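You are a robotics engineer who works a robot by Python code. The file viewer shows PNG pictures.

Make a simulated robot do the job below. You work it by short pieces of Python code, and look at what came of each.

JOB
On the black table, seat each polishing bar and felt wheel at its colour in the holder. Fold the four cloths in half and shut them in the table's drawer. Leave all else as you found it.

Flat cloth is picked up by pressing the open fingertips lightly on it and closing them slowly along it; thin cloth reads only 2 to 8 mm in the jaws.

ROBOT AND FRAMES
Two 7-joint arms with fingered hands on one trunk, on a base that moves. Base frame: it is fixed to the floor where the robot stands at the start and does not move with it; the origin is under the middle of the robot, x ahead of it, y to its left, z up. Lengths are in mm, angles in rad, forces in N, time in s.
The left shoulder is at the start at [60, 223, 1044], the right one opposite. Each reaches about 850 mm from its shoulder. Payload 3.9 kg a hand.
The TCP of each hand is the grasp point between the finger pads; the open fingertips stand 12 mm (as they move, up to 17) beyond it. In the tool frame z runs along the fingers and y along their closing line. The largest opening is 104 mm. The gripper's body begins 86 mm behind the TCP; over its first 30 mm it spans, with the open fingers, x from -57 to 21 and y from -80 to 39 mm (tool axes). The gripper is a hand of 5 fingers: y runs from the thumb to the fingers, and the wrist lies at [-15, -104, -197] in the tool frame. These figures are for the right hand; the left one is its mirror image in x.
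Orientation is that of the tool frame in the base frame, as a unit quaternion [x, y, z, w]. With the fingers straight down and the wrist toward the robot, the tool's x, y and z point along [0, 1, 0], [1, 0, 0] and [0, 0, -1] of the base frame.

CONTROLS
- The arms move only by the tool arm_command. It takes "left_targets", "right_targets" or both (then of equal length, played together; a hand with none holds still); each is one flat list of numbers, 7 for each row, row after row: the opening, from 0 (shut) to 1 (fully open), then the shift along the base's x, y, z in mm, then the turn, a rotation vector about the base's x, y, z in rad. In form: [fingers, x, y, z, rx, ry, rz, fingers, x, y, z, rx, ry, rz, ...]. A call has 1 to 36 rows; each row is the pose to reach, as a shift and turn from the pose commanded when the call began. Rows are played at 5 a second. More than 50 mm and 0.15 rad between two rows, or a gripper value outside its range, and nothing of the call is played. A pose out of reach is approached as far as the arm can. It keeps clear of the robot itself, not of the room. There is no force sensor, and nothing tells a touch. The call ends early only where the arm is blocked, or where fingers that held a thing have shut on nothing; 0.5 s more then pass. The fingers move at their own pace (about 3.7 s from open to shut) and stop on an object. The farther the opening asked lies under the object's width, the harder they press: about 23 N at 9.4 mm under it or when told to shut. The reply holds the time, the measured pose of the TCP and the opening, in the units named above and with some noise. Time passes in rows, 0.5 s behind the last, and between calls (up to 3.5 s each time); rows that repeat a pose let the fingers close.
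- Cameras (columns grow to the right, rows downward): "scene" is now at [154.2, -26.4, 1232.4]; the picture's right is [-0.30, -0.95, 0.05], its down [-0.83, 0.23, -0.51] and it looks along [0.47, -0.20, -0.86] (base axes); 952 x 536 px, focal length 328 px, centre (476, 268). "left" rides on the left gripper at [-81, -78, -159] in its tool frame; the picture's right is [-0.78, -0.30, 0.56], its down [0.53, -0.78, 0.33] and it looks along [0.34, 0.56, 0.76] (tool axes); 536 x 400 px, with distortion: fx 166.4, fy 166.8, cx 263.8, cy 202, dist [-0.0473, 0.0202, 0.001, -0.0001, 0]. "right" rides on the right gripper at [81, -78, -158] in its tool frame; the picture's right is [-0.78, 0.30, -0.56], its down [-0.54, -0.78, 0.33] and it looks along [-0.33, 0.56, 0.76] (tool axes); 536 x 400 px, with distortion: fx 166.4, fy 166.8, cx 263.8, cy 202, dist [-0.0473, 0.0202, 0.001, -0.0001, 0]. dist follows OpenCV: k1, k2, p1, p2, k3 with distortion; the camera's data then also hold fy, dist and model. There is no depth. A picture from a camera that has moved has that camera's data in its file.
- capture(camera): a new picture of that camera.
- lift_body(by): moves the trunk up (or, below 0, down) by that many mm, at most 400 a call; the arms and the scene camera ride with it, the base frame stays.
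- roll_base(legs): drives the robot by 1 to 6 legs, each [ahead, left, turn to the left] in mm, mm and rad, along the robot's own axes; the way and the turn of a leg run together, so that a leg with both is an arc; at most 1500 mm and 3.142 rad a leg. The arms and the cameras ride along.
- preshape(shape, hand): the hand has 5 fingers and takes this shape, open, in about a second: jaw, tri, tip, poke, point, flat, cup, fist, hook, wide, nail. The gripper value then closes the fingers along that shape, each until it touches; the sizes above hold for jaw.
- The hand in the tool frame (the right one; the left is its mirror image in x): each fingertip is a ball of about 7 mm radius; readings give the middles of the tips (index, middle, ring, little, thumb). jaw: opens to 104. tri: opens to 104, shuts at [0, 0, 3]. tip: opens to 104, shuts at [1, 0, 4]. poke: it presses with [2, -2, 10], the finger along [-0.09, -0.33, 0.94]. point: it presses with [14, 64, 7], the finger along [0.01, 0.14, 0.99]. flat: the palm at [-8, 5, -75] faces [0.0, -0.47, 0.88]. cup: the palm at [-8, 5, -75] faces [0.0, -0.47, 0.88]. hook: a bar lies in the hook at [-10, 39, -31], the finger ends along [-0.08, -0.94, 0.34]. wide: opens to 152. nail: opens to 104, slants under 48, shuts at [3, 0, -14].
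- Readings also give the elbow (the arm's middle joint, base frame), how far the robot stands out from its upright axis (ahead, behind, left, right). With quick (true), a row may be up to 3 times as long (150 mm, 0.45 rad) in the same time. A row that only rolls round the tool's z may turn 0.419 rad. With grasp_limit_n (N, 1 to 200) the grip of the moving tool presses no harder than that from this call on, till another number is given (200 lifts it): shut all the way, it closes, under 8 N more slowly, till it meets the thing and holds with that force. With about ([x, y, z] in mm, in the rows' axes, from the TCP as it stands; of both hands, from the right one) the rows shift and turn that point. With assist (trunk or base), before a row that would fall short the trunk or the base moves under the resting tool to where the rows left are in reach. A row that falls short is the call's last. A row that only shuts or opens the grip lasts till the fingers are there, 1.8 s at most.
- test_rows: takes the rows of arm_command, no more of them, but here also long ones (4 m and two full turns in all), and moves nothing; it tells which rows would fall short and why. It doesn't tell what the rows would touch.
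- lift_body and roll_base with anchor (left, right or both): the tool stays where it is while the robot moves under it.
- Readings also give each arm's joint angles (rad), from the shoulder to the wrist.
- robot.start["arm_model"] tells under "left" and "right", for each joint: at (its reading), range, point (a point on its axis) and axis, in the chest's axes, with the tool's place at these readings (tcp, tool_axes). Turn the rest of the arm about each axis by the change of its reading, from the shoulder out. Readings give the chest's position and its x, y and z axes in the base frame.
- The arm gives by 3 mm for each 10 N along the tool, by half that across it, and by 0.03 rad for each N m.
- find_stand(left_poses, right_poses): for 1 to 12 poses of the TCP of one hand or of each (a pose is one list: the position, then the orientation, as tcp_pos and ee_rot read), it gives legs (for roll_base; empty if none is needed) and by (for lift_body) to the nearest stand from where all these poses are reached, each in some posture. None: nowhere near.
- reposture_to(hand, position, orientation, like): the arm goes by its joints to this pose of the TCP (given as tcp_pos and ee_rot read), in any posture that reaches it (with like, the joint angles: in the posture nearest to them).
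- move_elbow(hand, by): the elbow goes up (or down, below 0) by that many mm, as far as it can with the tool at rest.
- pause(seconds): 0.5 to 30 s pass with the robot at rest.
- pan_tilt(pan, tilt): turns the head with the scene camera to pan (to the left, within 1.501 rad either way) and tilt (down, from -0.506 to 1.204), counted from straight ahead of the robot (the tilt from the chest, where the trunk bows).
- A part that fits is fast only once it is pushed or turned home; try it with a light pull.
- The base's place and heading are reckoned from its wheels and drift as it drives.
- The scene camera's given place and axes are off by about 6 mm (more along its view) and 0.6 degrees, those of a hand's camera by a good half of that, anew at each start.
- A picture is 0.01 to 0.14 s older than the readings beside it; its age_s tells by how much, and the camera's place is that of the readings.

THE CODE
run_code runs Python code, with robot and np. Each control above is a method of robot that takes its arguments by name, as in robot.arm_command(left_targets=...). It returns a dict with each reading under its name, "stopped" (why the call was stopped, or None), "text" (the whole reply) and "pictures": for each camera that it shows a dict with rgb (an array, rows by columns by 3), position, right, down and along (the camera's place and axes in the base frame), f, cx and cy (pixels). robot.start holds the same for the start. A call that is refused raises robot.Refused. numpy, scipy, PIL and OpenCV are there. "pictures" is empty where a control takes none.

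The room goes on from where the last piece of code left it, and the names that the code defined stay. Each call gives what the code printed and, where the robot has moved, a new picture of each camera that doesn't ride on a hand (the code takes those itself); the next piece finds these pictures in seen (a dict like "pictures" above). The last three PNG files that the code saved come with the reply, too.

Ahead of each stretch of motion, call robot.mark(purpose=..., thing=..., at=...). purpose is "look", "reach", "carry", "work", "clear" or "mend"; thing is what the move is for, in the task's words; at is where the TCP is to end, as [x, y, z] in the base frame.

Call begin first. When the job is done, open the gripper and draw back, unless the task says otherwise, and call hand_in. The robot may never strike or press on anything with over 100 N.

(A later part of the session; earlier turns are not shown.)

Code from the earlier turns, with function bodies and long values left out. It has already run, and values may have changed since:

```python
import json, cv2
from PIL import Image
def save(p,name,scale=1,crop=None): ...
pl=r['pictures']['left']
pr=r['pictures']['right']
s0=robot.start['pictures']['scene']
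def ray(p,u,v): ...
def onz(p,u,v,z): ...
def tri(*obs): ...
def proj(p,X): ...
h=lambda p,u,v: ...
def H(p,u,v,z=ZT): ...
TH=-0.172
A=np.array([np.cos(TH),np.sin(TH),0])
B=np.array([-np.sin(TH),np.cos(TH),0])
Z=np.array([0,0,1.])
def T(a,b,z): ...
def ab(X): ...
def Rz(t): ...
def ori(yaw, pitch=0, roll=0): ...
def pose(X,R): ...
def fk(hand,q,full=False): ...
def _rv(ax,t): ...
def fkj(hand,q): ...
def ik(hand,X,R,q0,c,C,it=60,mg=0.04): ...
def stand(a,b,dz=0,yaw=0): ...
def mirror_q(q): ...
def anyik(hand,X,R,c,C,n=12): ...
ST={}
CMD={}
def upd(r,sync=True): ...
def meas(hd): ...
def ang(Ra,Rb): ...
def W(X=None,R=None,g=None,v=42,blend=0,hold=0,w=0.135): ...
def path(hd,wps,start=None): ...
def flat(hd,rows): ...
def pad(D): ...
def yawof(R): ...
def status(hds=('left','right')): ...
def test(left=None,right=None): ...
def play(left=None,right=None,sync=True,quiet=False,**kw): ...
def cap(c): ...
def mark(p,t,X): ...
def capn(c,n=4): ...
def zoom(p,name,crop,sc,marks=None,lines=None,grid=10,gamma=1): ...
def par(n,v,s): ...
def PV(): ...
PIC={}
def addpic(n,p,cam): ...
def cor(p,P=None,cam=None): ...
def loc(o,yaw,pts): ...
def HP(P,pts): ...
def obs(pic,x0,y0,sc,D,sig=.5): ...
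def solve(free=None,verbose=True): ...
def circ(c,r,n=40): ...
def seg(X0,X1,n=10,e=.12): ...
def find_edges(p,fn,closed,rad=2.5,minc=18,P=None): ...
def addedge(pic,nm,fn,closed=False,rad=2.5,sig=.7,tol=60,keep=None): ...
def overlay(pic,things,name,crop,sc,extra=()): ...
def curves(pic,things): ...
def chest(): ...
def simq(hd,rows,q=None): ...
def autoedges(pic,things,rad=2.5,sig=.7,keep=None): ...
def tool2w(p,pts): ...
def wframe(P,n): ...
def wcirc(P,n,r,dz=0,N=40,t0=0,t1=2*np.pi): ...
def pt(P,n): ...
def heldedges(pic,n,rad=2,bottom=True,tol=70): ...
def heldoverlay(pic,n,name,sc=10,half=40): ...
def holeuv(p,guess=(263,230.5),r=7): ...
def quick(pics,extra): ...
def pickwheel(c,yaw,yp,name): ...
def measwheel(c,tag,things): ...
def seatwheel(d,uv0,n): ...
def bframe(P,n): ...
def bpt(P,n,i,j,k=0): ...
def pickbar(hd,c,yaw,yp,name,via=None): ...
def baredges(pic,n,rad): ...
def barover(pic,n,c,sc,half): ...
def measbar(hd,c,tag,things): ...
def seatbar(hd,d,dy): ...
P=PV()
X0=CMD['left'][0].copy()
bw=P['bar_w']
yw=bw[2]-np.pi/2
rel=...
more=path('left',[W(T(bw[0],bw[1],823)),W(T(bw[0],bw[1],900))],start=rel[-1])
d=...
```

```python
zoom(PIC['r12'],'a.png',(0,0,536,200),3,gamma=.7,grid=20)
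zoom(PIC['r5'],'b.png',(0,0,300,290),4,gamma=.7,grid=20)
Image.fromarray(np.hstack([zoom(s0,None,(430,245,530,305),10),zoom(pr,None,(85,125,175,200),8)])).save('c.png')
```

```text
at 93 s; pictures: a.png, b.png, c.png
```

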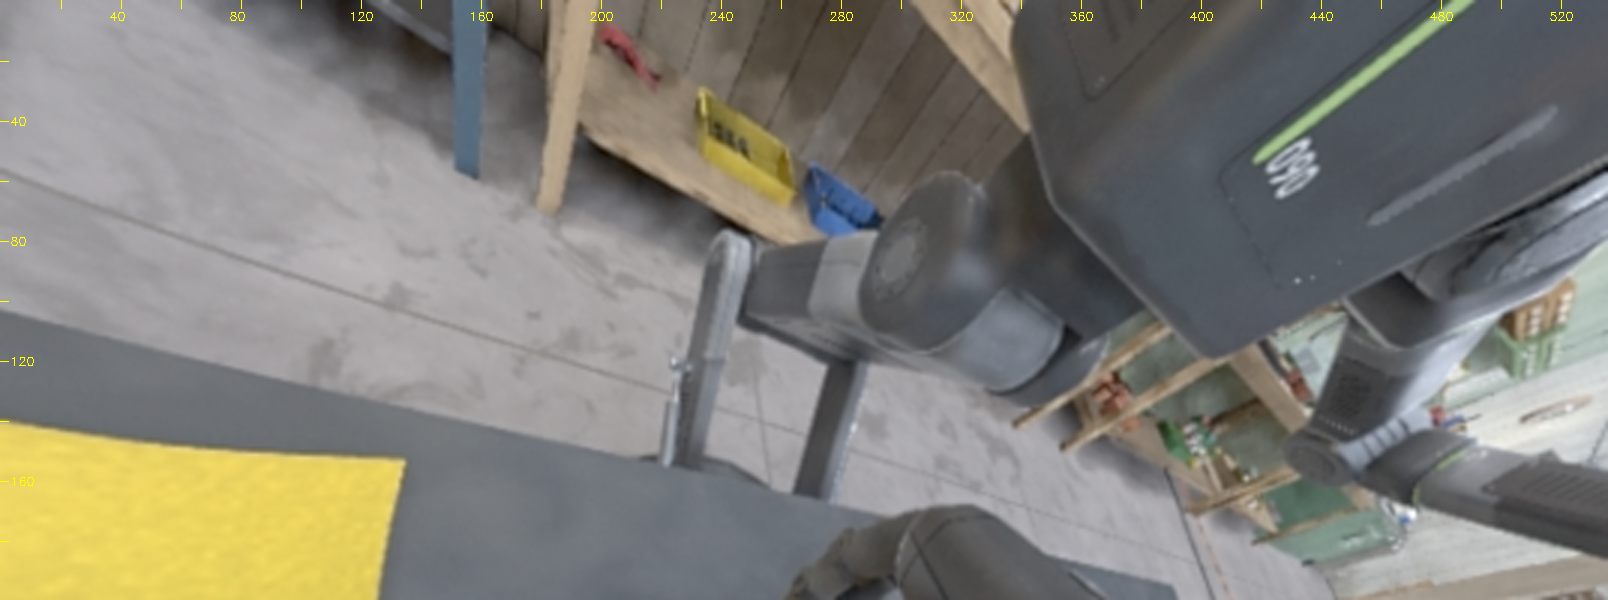

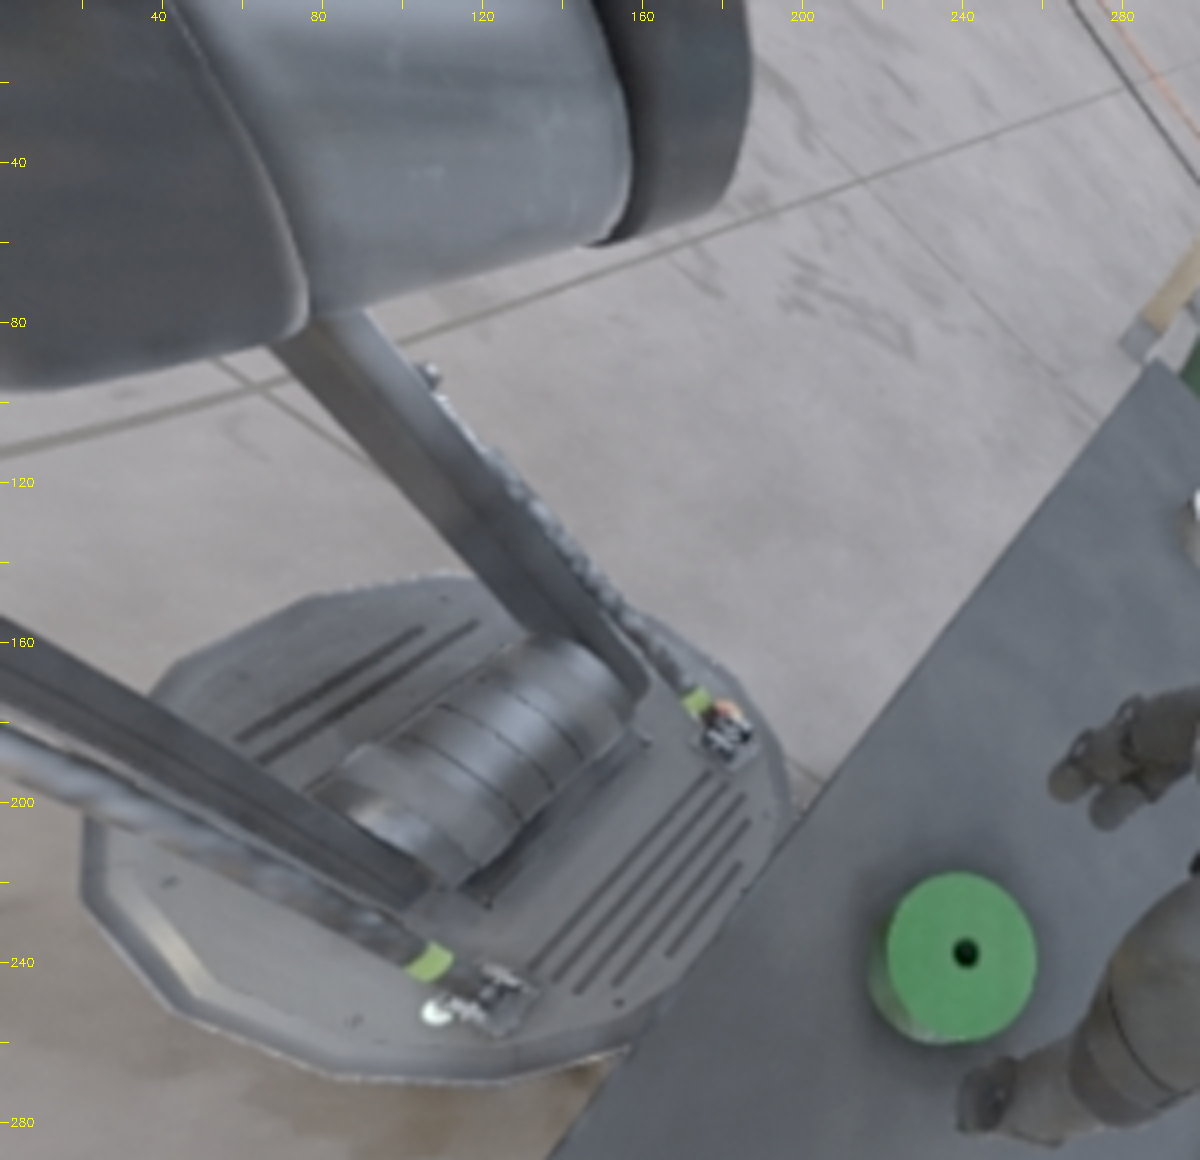

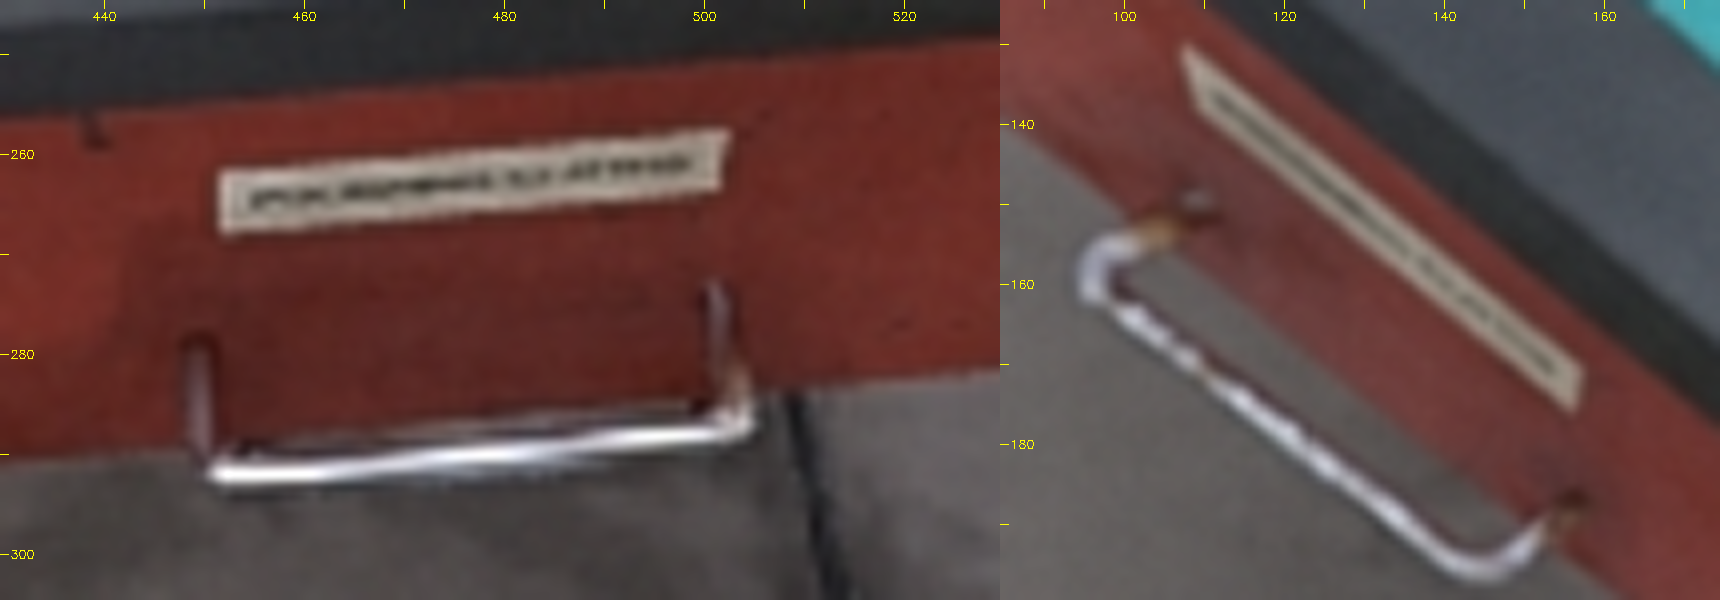

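```python
def onplane(p,u,v,n,dv):
    o,d=ray(p,u,v);return o+d*(dv-o@n)/(d@n)
rb=ab([*ST['robot x, y, heading'][:2],0]);print('robot',rb)
c12=cor(PIC['r12'])
for nm,(x,y),hw in[('hip centre',(902,255),110),('hip front',(972,290),110),('hip bottom',(900,345),110),('hip top',(945,172),110),('knee',(728,262),130),('chest low front R',(1055,205),120),('chest low front L',(1212,357),-120),('link underside',(800,325),80)]:
    print(nm,[ (ab(onplane(c12,x/3,y/3,B,rb[1]-hw*k))-rb).round(0) for k in(.8,1,1.2)])
cs0=cor(s0,cam='scene');cpr=cor(pr,cam='right');cpl=cor(pl,cam='left')
f=lambda x,y:(cs0,430+(x+.5)/10-.5,245+(y+.5)/10-.5);g=lambda x,y:(cpr,85+(x-1000+.5)/8-.5,125+(y+.5)/8-.5)
for nm,a_,b_ in[('rootL',(200,338),(1208,212)),('rootR',(716,287),(1574,497)),('bendL',(208,462),(1092,275)),('bendR',(742,418),(1488,568)),('labTL',(219,171),(1183,43)),('labBR',(721,189),(1577,413))]:
    X,e=tri(f(*a_),g(*b_));print(nm,ab(X),e)
X,e=tri(h(cs0,1182,553),h(cpr,455,501));print('front bottom right',ab(X),e)
for nm,(x,y) in dict(BL=(696,597),TL=(652,532),TR=(1232,486),tabbottom=(900,512),tabtop=(900,489)).items(): print(nm,ab(onplane(*h(cs0,x,y),A,450)))
def clothmask(p,col):
    hsv=cv2.cvtColor(p['rgb'],cv2.COLOR_RGB2HSV).astype(int);Hh,S,V=hsv[...,0],hsv[...,1],hsv[...,2]
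    m={'y':(Hh>20)&(Hh<32)&(S>120)&(V>60),'t':(Hh>82)&(Hh<96)&(S>90)&(V>40),'o':(Hh>7)&(Hh<17)&(S>115)&(V>110),'p':(Hh>150)&(Hh<174)&(S>45)&(V>90)}[col]
    return m.astype(np.uint8)
def topview(p,z,a0,a1,b0,b1,sc=1.5,name=None,marks=(),grid=50,gamma=1):
    aa,bb_=np.meshgrid(a1-np.arange(int((a1-a0)*sc))/sc,b1-np.arange(int((b1-b0)*sc))/sc,indexing='ij')
    X=aa[...,None]*A+bb_[...,None]*B+z*Z;c=cor(p,cam=p.get('cam') or 'scene');uv=proj(c,X.reshape(-1,3));uv[(X.reshape(-1,3)-c['position'])@c['along']<20]=-9
    uv=uv.reshape(*aa.shape,2).astype(np.float32);im=cv2.remap(p['rgb'],uv[...,0],uv[...,1],cv2.INTER_CUBIC)
    if gamma!=1: im=(255*(im/255.)**gamma).astype(np.uint8)
    raw=im.copy()
    if grid:
        for a_ in range(int(np.ceil(a0/grid))*grid,int(a1),grid):
            y=int((a1-a_)*sc);cv2.putText(im,str(a_),(2,y+4),0,.4,(255,255,255),1)
            for b_ in range(int(np.ceil(b0/grid))*grid,int(b1),grid): cv2.circle(im,(int((b1-b_)*sc),y),1,(255,255,255),-1)
        for b_ in range(int(np.ceil(b0/grid))*grid,int(b1),grid): cv2.putText(im,str(b_),(int((b1-b_)*sc)-12,12),0,.4,(255,255,255),1)
    for m in marks: cv2.drawMarker(im,(int((b1-m[1])*sc),int((a1-m[0])*sc)),(255,0,0),cv2.MARKER_CROSS,12,1)
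    if name:Image.fromarray(im).save(name)
    return im,raw
s0['cam']='scene';topview(s0,803,400,1150,-400,400,1.4,'a.png');topview(PIC['s8'] if 0 else PIC['s15'],803,400,1150,-400,400,1.4,'b.png');
```

```text
robot [230.4 725.    0. ]
hip centre [array([-70., -88., 825.]), array([ -40., -110.,  837.]), array([ -10., -132.,  850.])]
hip front [array([ 30., -88., 874.]), array([  54., -110.,  883.]), array([  77., -132.,  892.])]
hip bottom [array([ 16., -88., 797.]), array([  40., -110.,  811.]), array([  64., -132.,  826.])]
hip top [array([-99., -88., 886.]), array([ -67., -110.,  894.]), array([ -35., -132.,  902.])]
knee [array([-372., -104.,  558.]), array([-309., -130.,  596.]), array([-246., -156.,  633.])]
chest low front R [array([ 36., -96., 947.]), array([  61., -120.,  952.]), array([  87., -144.,  956.])]
chest low front L [array([ 95.,  96., 964.]), array([ 82., 120., 961.]), array([ 69., 144., 959.])]
link underside [array([-173.,  -64.,  646.]), array([-148.,  -80.,  662.]), array([-123.,  -96.,  679.])]
rootL [451.1 -22.  682.7] [1.0, 1.0]
rootR [ 449.3 -120.5  688.7] [0.4, 0.4]
bendL [425.9 -21.3 680.1] [1.2, 1.2]
bendR [ 423.9 -120.8  685.7] [0.9, 0.9]
labTL [452.1 -26.2 742.7] [0.0, 0.0]
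labBR [ 451.  -117.1  724.1] [0.4, 0.4]
front bottom right [ 452.9 -320.7  634.7] [0.4, 0.4]
BL [450.  175.8 643.9]
TL [450.  176.2 766.4]
TR [ 450.  -319.7  762.8]
tabbottom [450.  -23.5 765.5]
tabtop [450.  -24.1 799.3]
at 93 s; pictures: a.png, b.png
```

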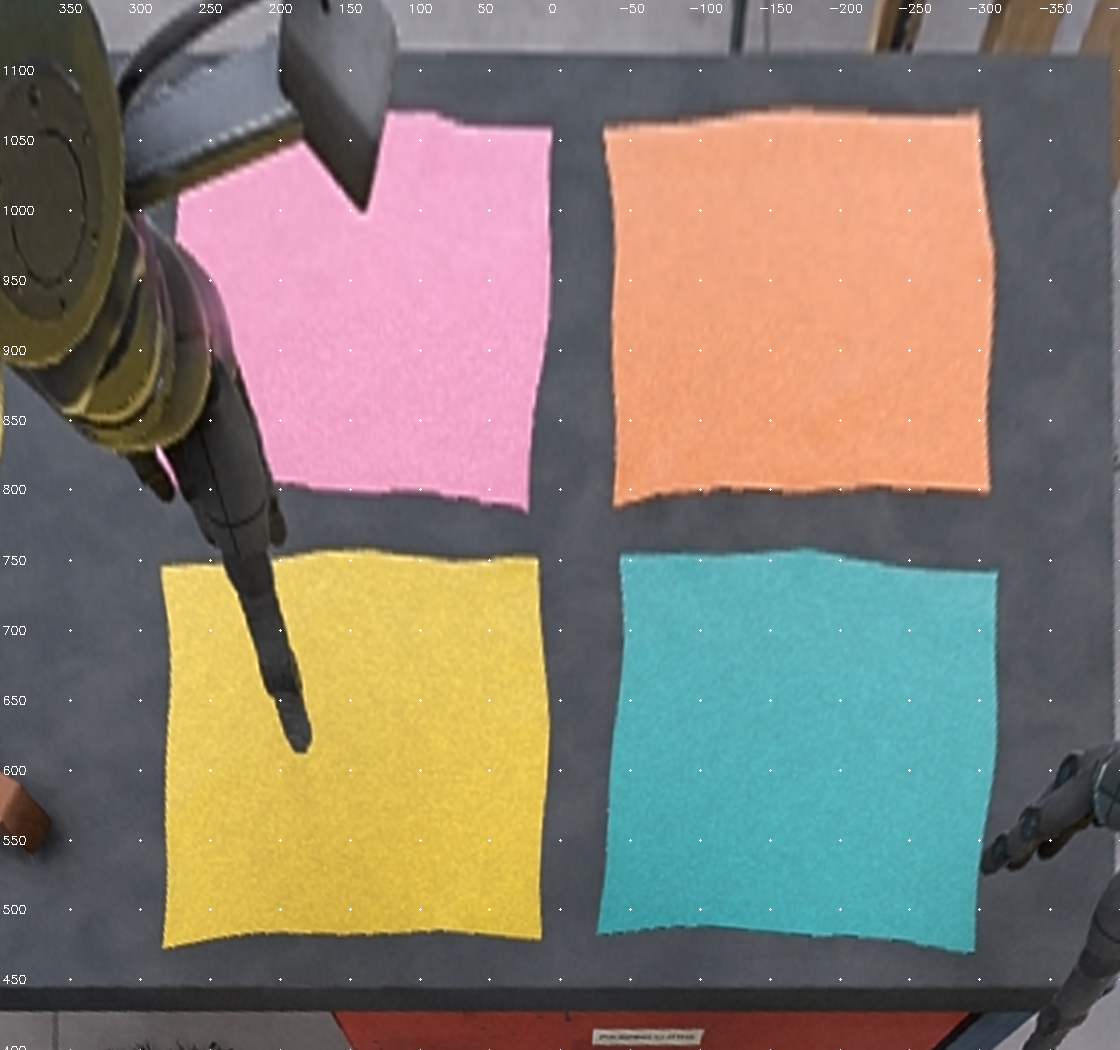

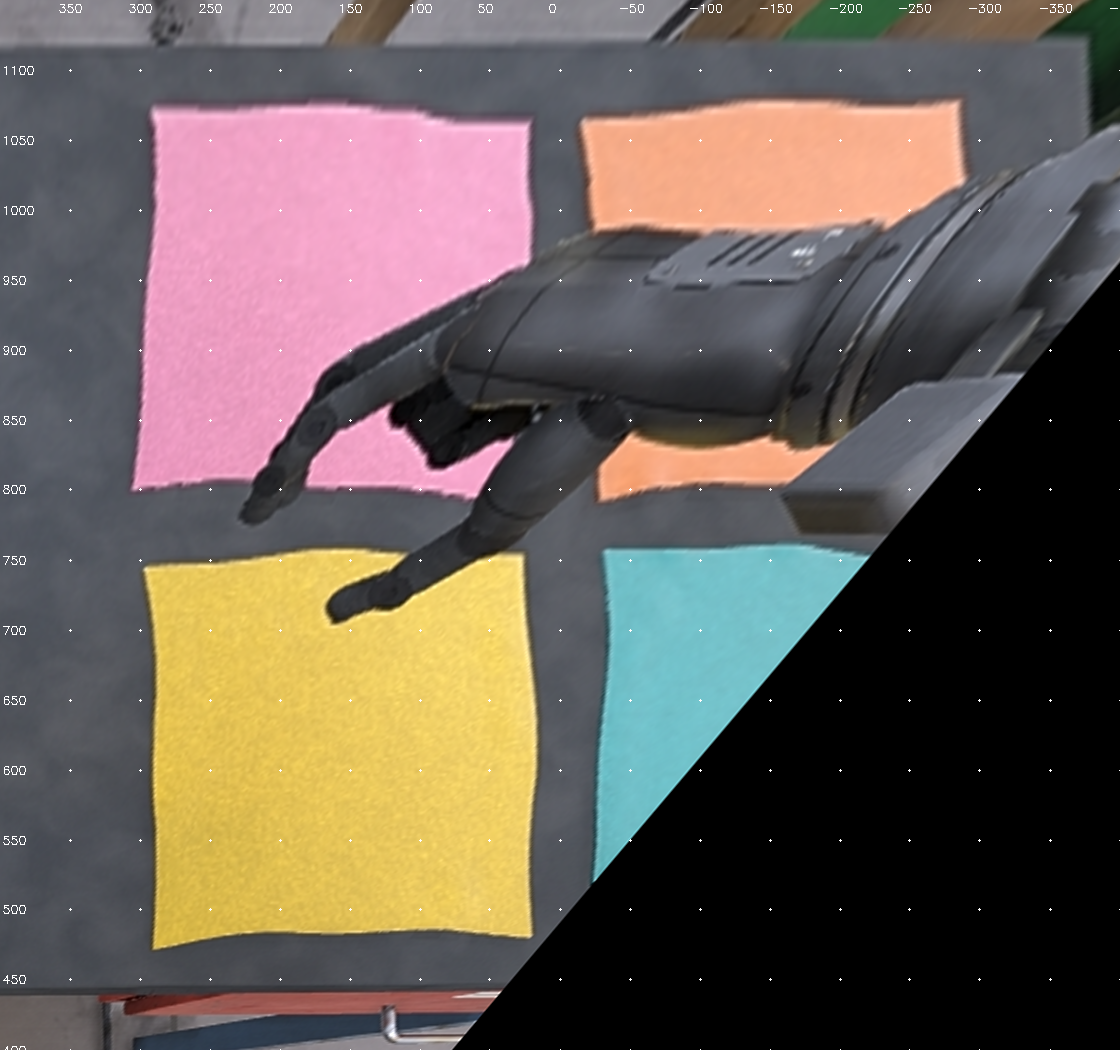

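```python
print('blue leg behind',ab(onz(c12,155,59,0)),'wood leg',ab(onz(c12,183,71,0)))
X0=CMD['left'][0].copy()
rel=path('left',[W(X0+Z*2,g=.48),W(X0+Z*2,g=.48,hold=2),W(X0+Z*85,v=30,blend=40),W(T(700,1050,950),ori(-.3),.48,v=46)])
if 'every row' in test(left=rel):
    mark("clear","white polishing bar",T(700,1050,950));play(left=rel)
    s18=capn('scene');zoom(s18,'a.png',(410,195,620,305),8)
```

```text
blue leg behind [-878.2  254.     0. ] wood leg [-891.4  442.9    0. ]
18 rows: every row is in reach
left fingertips at the last pose, as now bent (base frame): [[882.0, 899.0, 947.0], [889.0, 915.0, 947.0], [876.0, 940.0, 1016.0], [881.0, 951.0, 1021.0], [850.0, 926.0, 948.0]]
left: abz [ 699.9 1050.4  950.7] yaw -0.300 zaxis [ 0.003 -0.    -1.   ] gap 49.3 q [1.468, 1.346, -1.265, 2.016, 1.342, -1.094, 0.407] elbow [ 354.8 1264.4 1109. ] t 97.4
   meas-cmd [-0.1  0.4  0.7] 0.0029
at 97 s; pictures: scene, a.png
```

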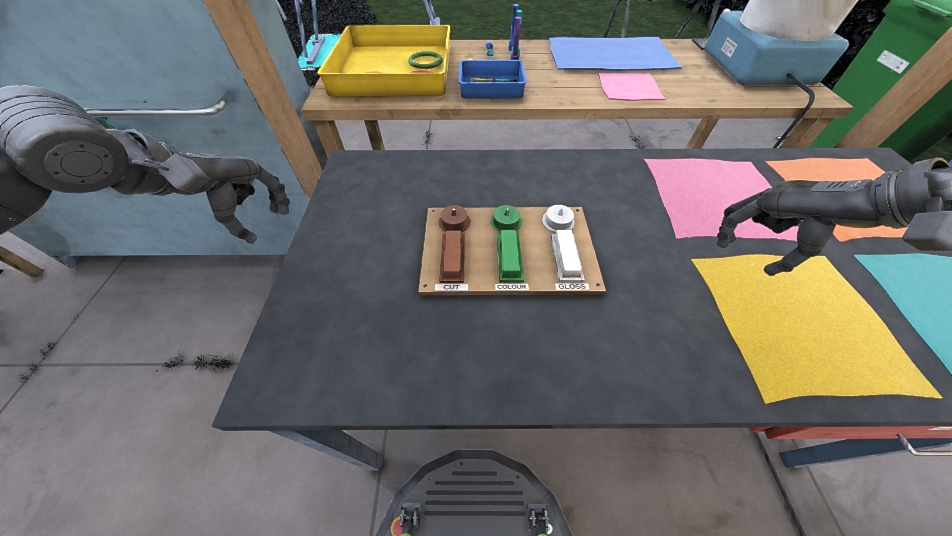

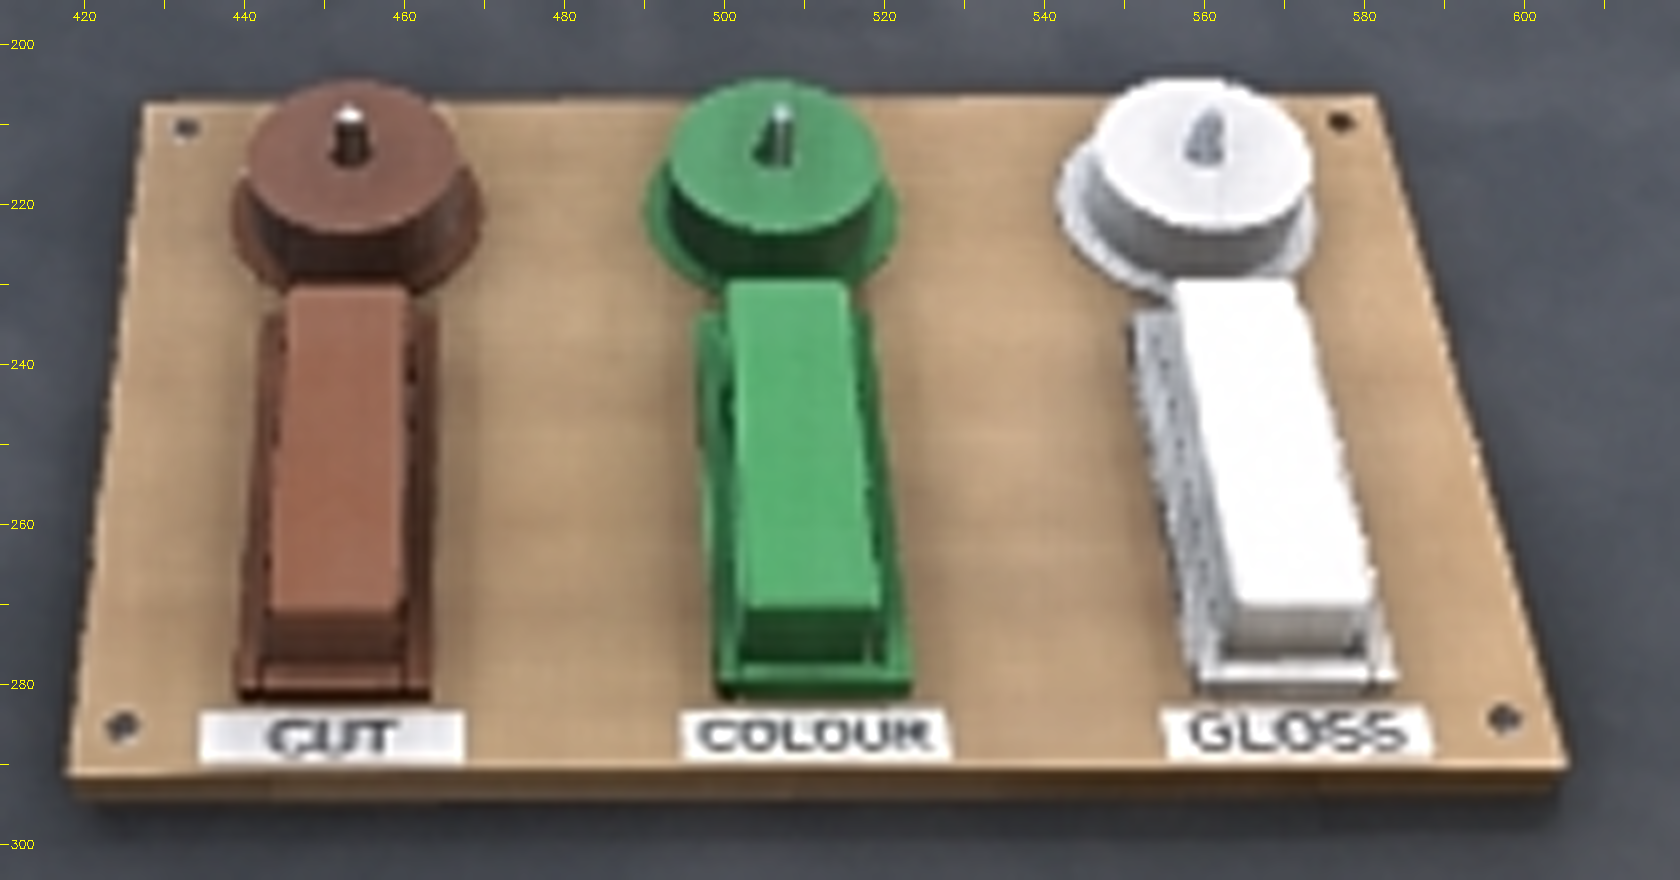

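```python
def robab(): return ab([*ST['robot x, y, heading'][:2],0])
def asif(a_,b_): rb=robab();return T(rb[0]-a_,rb[1]-b_,0)
for ra in(-200,-240):
    o=asif(ra,-10);Rh=ori(0,0.95)
    rows=path('right',[W(T(425,-71,684)-Rh[:,2]*70+o,Rh,.23),W(T(428,-71,682)+o),W(T(125,-71,682)+o)])
    print(ra);test(right=rows);q=simq('right',rows);print([(x[0].round(2),ab(x[2][3]-o),round(x[1])) for x in (q[-9],q[-1])])
def ori2(hd,pitch=0,roll=0.12,yaw=0.0):
    s=1 if hd=='left' else -1
    return ori(-s*yaw,pitch,-s*roll)
for hd in('left','right'):
    R=ori2(hd);print(hd,'cam offset',ab(R@np.array([-81 if hd=='left' else 81,-78,-159])))
for ra in(-60,-20,30):
    o=asif(ra,-10);print('robot a',ra)
    for nm,cb in(('yellow',150),('teal',-170)):
        rr={}
        for hd,s in(('left',1),('right',-1)):
            R=ori2(hd)
            rr[hd]=path(hd,[W(T(617,cb+s*112,812)+o,R),W(T(600,cb+s*112,960)+o),W(T(410,-70+s*112,950)+o),W(T(410,-70+s*112,790)+o),W(T(275,-70+s*112,665)+o)])
            q=simq(hd,rr[hd]);print('  ',nm,hd,'err',[round(x[1]) for x in q if x[1]>2],'q4 max',round(max(x[0][3] for x in q),2))
```

```text
-200
21 rows: every row is in reach
right fingertips at the last pose, as now bent (base frame): [[684.0, 563.0, 705.0], [681.0, 547.0, 705.0], [608.0, 543.0, 708.0], [600.0, 532.0, 711.0], [644.0, 562.0, 653.0]]
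[(array([ 0.69,  0.2 , -1.29,  1.  , -1.23, -0.96,  2.15]), array([  23.4, -278.8,  856.9]), 0), (array([ 0.18,  0.48, -1.47,  1.73, -1.49, -1.45,  1.88]), array([-136.5, -365.3,  822.4]), 0)]
-240
21 rows: every row is in reach
right fingertips at the last pose, as now bent (base frame): [[723.0, 556.0, 705.0], [720.0, 541.0, 705.0], [647.0, 536.0, 708.0], [640.0, 525.0, 711.0], [684.0, 555.0, 653.0]]
[(array([ 0.75,  0.1 , -1.22,  0.77, -1.34, -0.86,  2.27]), array([   1.2, -245.9,  866.6]), 0), (array([ 0.17,  0.46, -1.34,  1.69, -1.48, -1.32,  1.89]), array([-174.7, -358.2,  819.5]), 0)]
left cam offset [-78.  -61.4 167.6]
right cam offset [-78.   61.4 167.6]
robot a -60
   yellow left err [] q4 max 2.09
   yellow right err [] q4 max 2.19
   teal left err [] q4 max 2.09
   teal right err [] q4 max 2.19
robot a -20
   yellow left err [] q4 max 2.2
   yellow right err [] q4 max 2.31
   teal left err [] q4 max 2.2
   teal right err [] q4 max 2.31
robot a 30
   yellow left err [] q4 max 2.36
   yellow right err [25, 26] q4 max 2.46
   teal left err [] q4 max 2.36
   teal right err [26, 27] q4 max 2.46
at 97 s; pictures: scene
```

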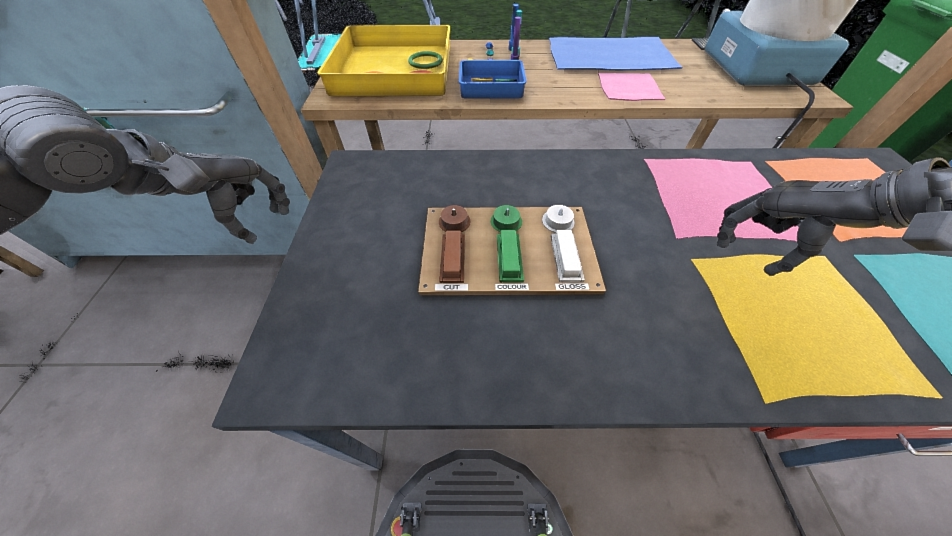

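```python
def drive_to(a_,b_):
    x,y,hh=ST['robot x, y, heading'];dlt=T(a_,b_,0)-np.array([x,y,0]);l=Rz(-hh)@dlt
    r=upd(robot.roll_base(legs=[[float(l[0]),float(l[1]),0.0]]));print(r['stopped'],robab(),r['robot x, y, heading']);return r
mark("reach","drawer",meas('right')[0]+T(-440,-745,0))
drive_to(-210,-20);status()
s19=capn('scene');r19=capn('right');l19=capn('left')
for p,c in((s19,'scene'),(r19,'right'),(l19,'left')):p['cam']=c
zoom(s19,'a.png',(330,140,700,380),4.5);zoom(r19,'b.png',(0,0,536,400),3,grid=20);zoom(l19,'c.png',(0,0,536,400),3,grid=20);
```

```text
None [-209.8   -0.9    0. ] [-206.9, 35.0, -0.155]
left: abz [254.1 328.5 951.5] yaw -0.286 zaxis [ 0.004  0.001 -1.   ] gap 49.3 q [1.468, 1.347, -1.265, 2.014, 1.342, -1.093, 0.405] elbow [ -93.6  538.9 1109. ] t 101.7
right: abz [ 203.9 -392.5  950.2] yaw 0.607 zaxis [ 0.001  0.002 -1.   ] gap 49.3 q [1.311, 1.616, -1.147, 1.963, 1.784, -1.014, -0.281] elbow [-161.  -551.7 1127. ] t 101.7
at 102 s; pictures: scene, a.png, b.png, c.png
```

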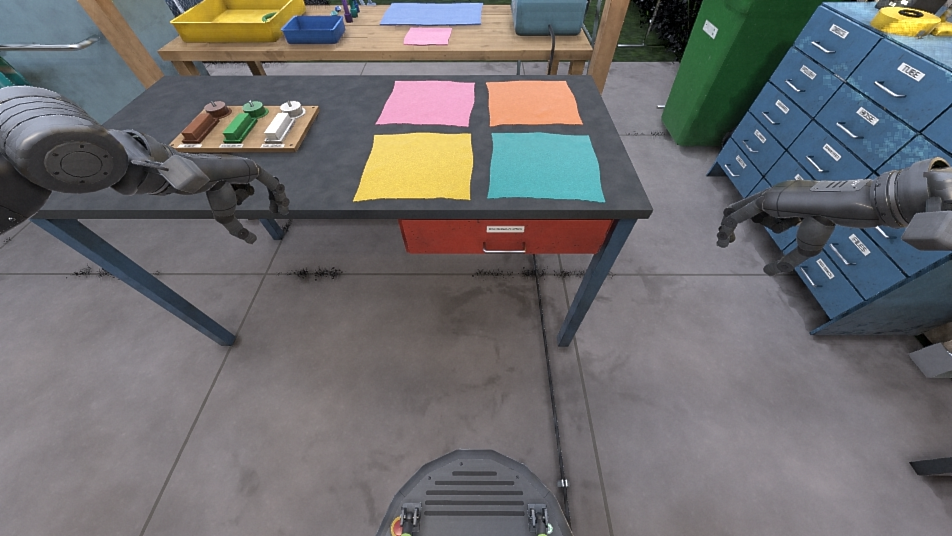

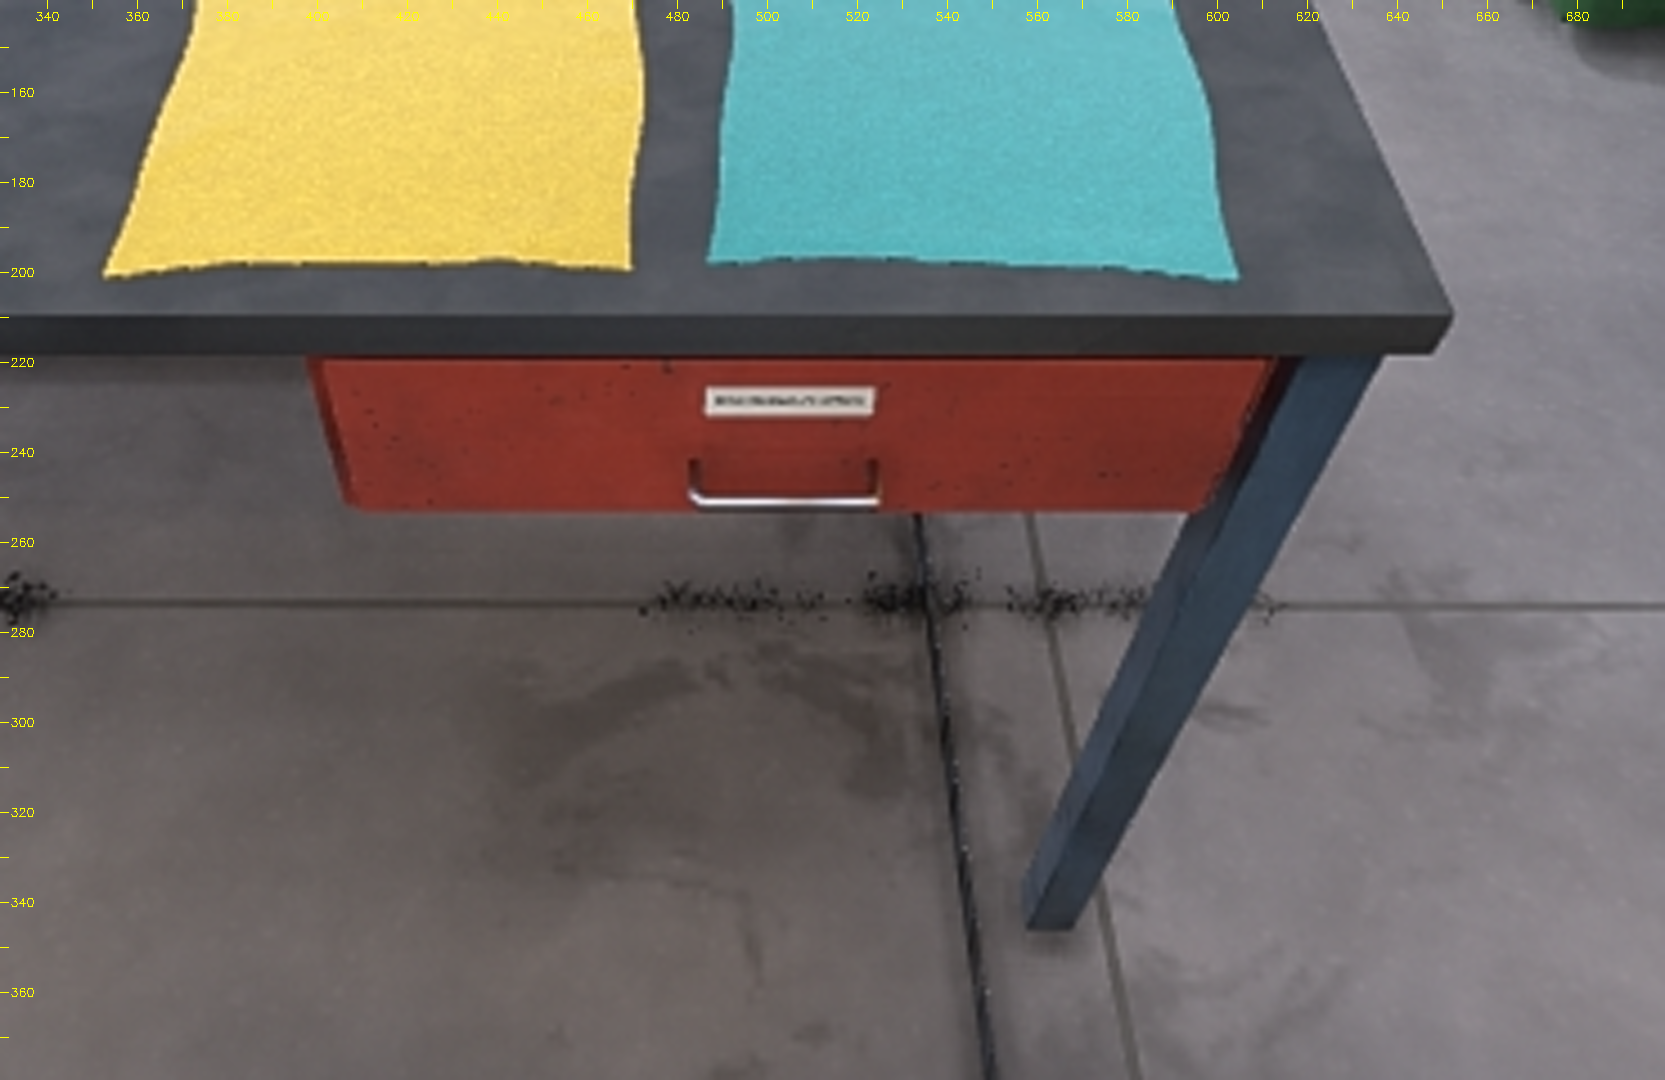

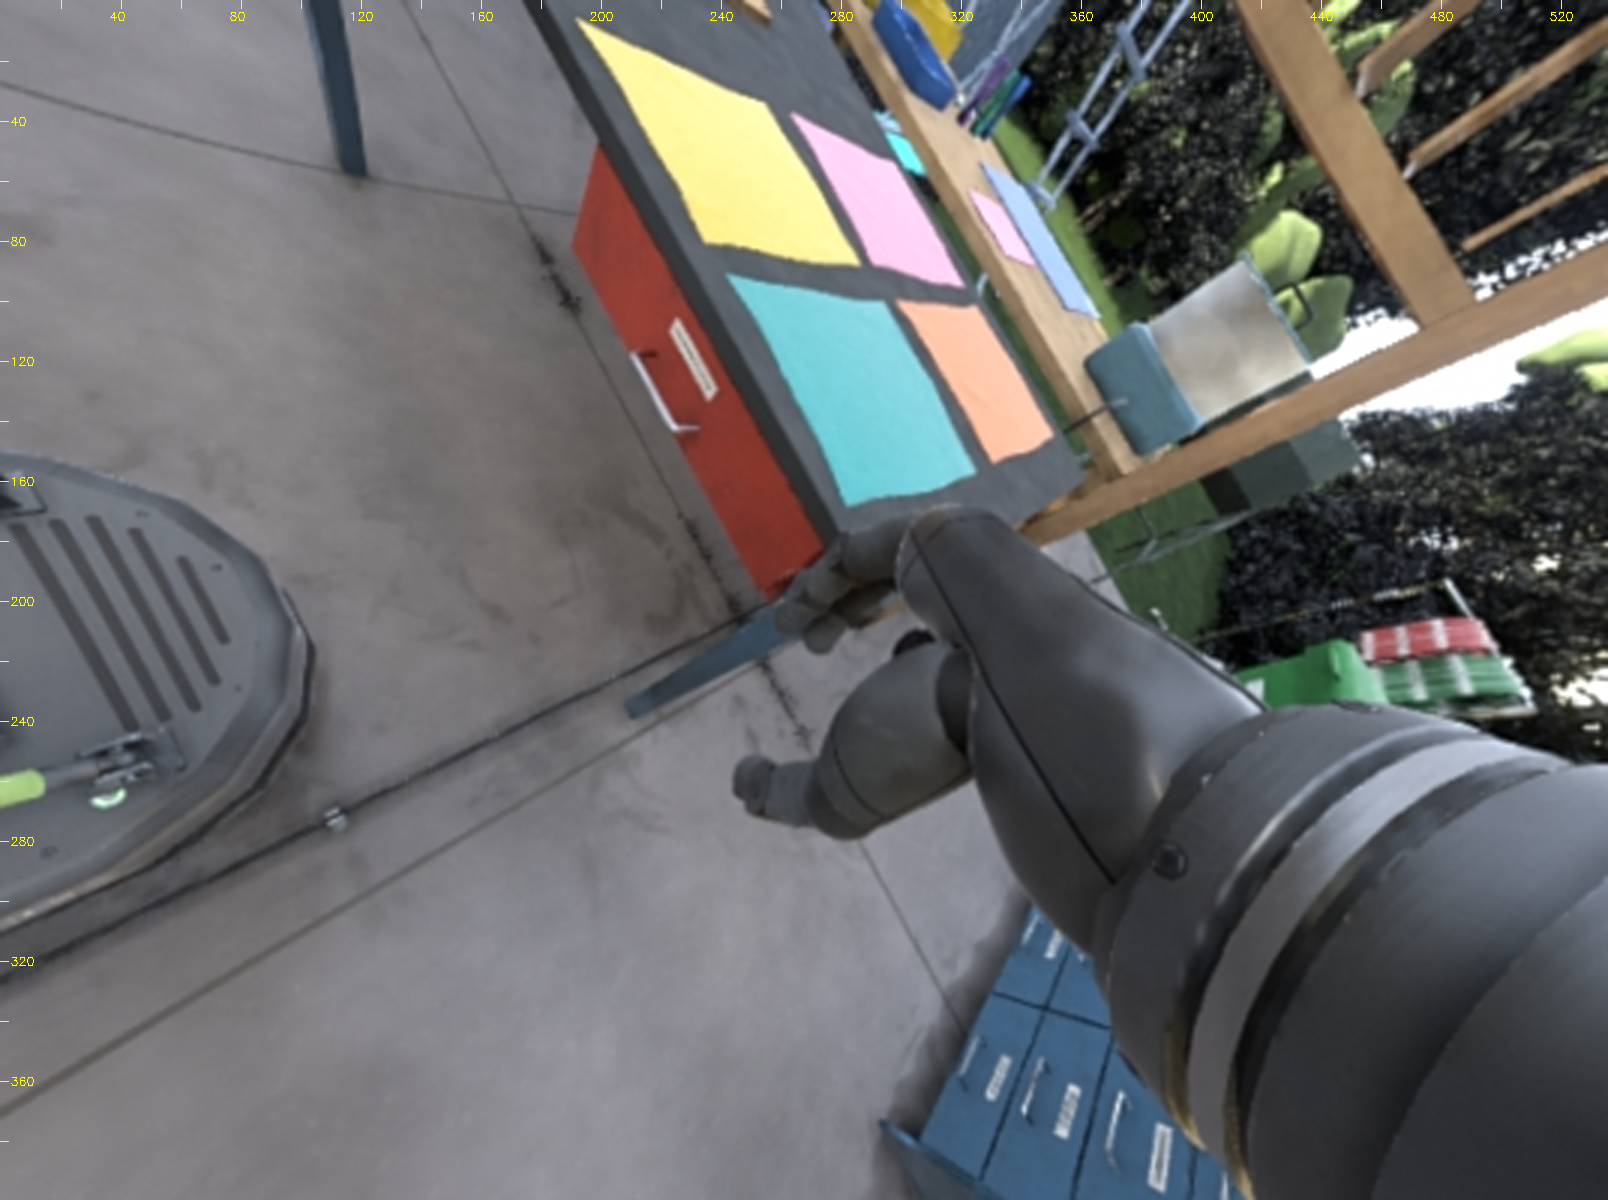

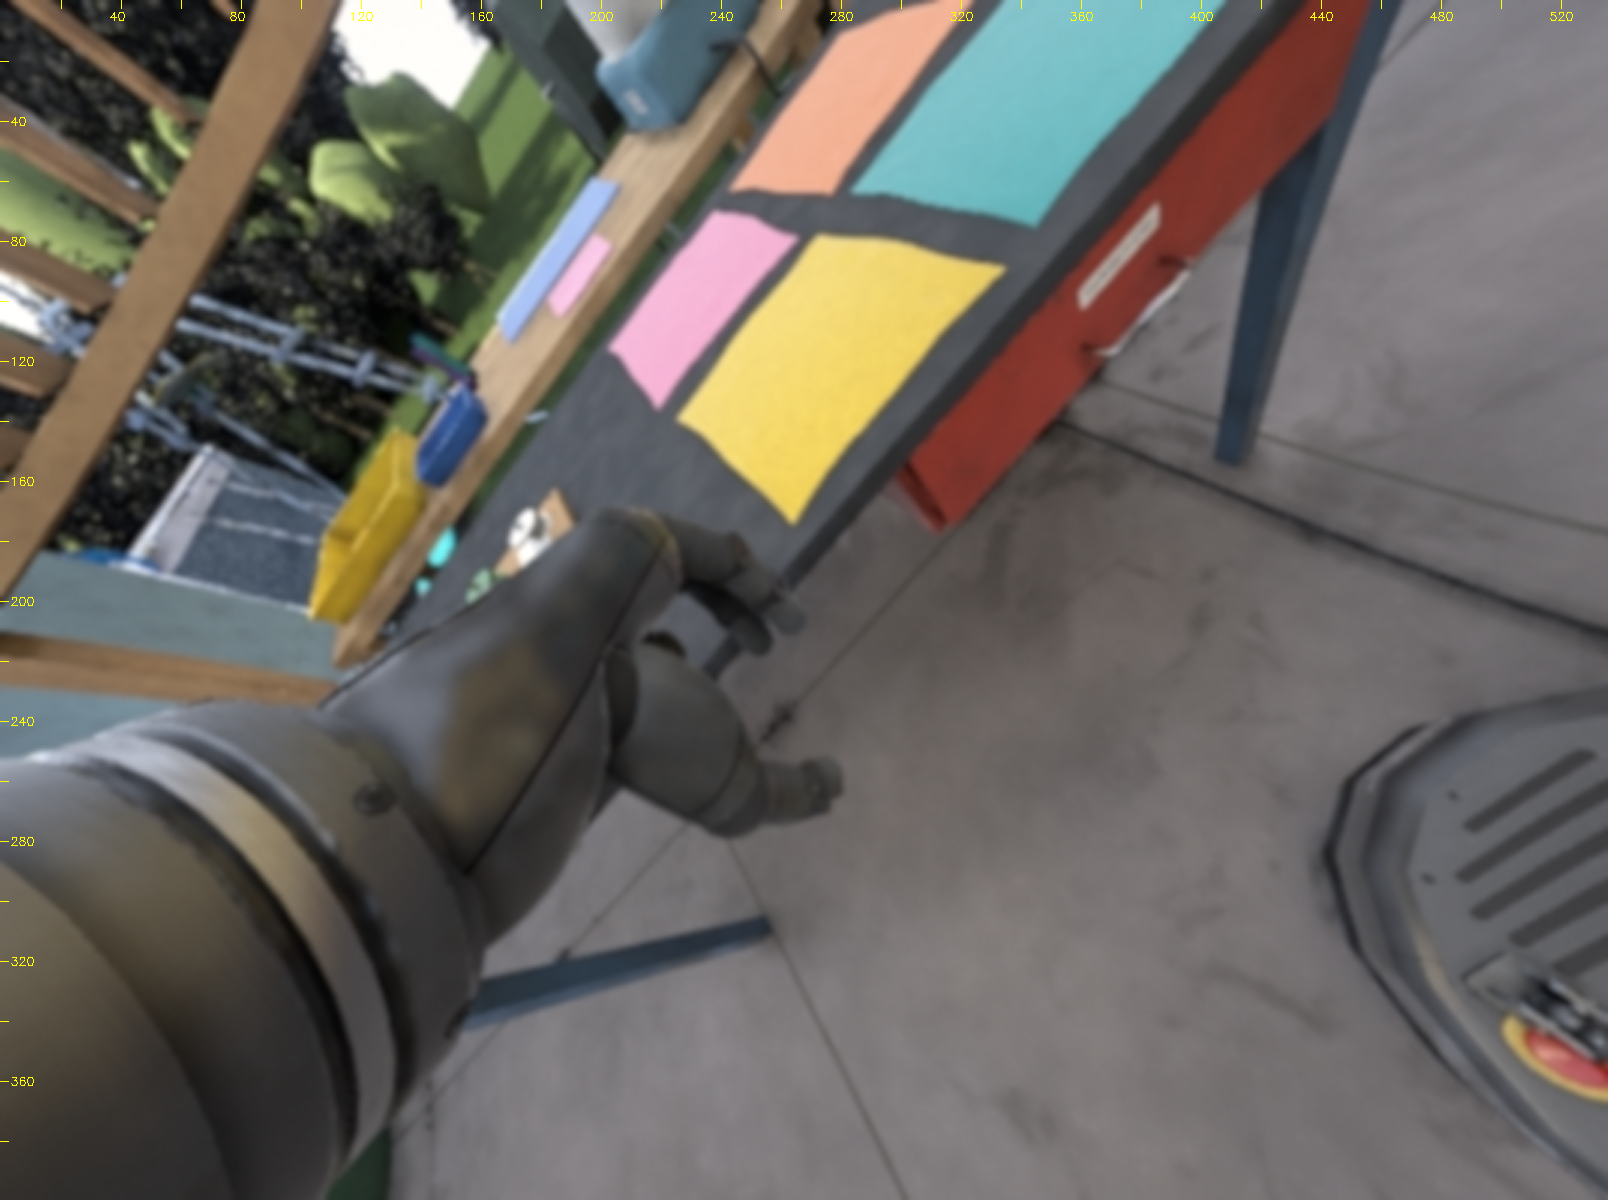

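```python
cs,cr_,cl_=cor(s19),cor(r19),cor(l19)
e0=onz(cs,335,209.5,802);e1=onz(cs,640,209.5,802);dth=np.arctan2(-(e0-e1)@A,(e0-e1)@B);print(ab(e0),ab(e1),dth)
TH+=dth;A[:]=[np.cos(TH),np.sin(TH),0];B[:]=[-np.sin(TH),np.cos(TH),0];print(TH,ab(e0),robab())
fs=lambda x,y:(cs,330+(x+.5)/4.5-.5,140+(y+.5)/4.5-.5);fr=lambda x,y:(cr_,(x+.5)/3-.5,(y+.5)/3-.5);fl=lambda x,y:(cl_,(x+.5)/3-.5,(y+.5)/3-.5)
for nm,a_,b_,c_ in[('rootL',(695,462),(654,353),(1085,348)),('rootR',(873,462),(696,428),(1163,259)),('bendL',(695,501),(632,355),(1110,354)),('bendR',(878,501),(675,430),(1188,273)),('yelNL',(103,278),(575,16),(793,526)),('yelNR',(632,270),(704,242),(1007,268)),('tealNL',(708,264),(726,274),(1037,227)),('drawerBL',(358,512),(573,246),(945,528))]:
    X,e=tri(fs(*a_),fr(*b_),fl(*c_));print(nm,ab(X),e)
```

```text
[440.5 320.5 802. ] [ 448.9 -364.4  802. ] 0.012293154705937255
-0.15970684529406273 [444.4 315.  802. ] [-209.8    1.7    0. ]
rootL [447.7 -22.4 685.5] [0.5, 0.9, 1.4]
rootR [ 449.1 -123.3  685. ] [0.4, 1.0, 0.8]
bendL [420.7 -22.7 684.8] [0.4, 0.6, 0.8]
bendR [ 423.8 -121.3  680.2] [3.0, 2.3, 3.0]
yelNL [471.2 282.6 802.9] [1.4, 2.9, 2.3]
yelNR [477.7  11.6 801.9] [0.4, 1.8, 1.4]
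tealNL [482.1 -27.7 802.2] [0.5, 2.1, 1.6]
drawerBL [457.  179.6 635.4] [4.0, 2.1, 2.1]
at 102 s; pictures: none, as the robot has not moved
```

```python
Hb=T(421.5,-72.5,684.5);Rh=ori(0,0.95)
mark("reach","drawer",Hb)
rows=path('right',[W(Hb-Rh[:,2]*130-B*40,ori(0.08,0.8),.24,blend=60),W(Hb-Rh[:,2]*40,Rh,v=30)])
if 'every row' in test(right=rows):
    play(right=rows);print(ST['right_fingertips'])
    r20=capn('right');r20['cam']='right';s20=capn('scene');s20['cam']='scene'
    hl=[T(448.5,-22.5,685),T(421.5,-22.5,684.5),T(421.5,-123,684.5),T(448.5,-123,685)]
    zoom(r20,'a.png',(170,130,340,300),7,lines=[proj(cor(r20),hl)],gamma=.8)
```

```text
12 rows: every row is in reach
right fingertips at the last pose, as now bent (base frame): [[396.0, -128.0, 732.0], [393.0, -144.0, 732.0], [320.0, -149.0, 735.0], [313.0, -160.0, 738.0], [356.0, -130.0, 679.0]]
right: abz [390.5 -69.6 707.7] yaw 0.003 zaxis [ 0.813 -0.003 -0.582] gap 25.2 q [0.6, 0.311, -1.197, 1.269, -1.204, -0.97, 1.974] elbow [ -10.9 -303.6  848. ] t 104.7
   meas-cmd [ 1.6  2.9 -0.1] 0.0036
[[9.5, 18.9, 4.1], [-7.4, 19.9, 4.1], [-25.8, -7.3, -54.9], [-35.7, -8.1, -62.3], [-0.2, -21.3, 2.8]]
at 105 s; pictures: scene, a.png
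```

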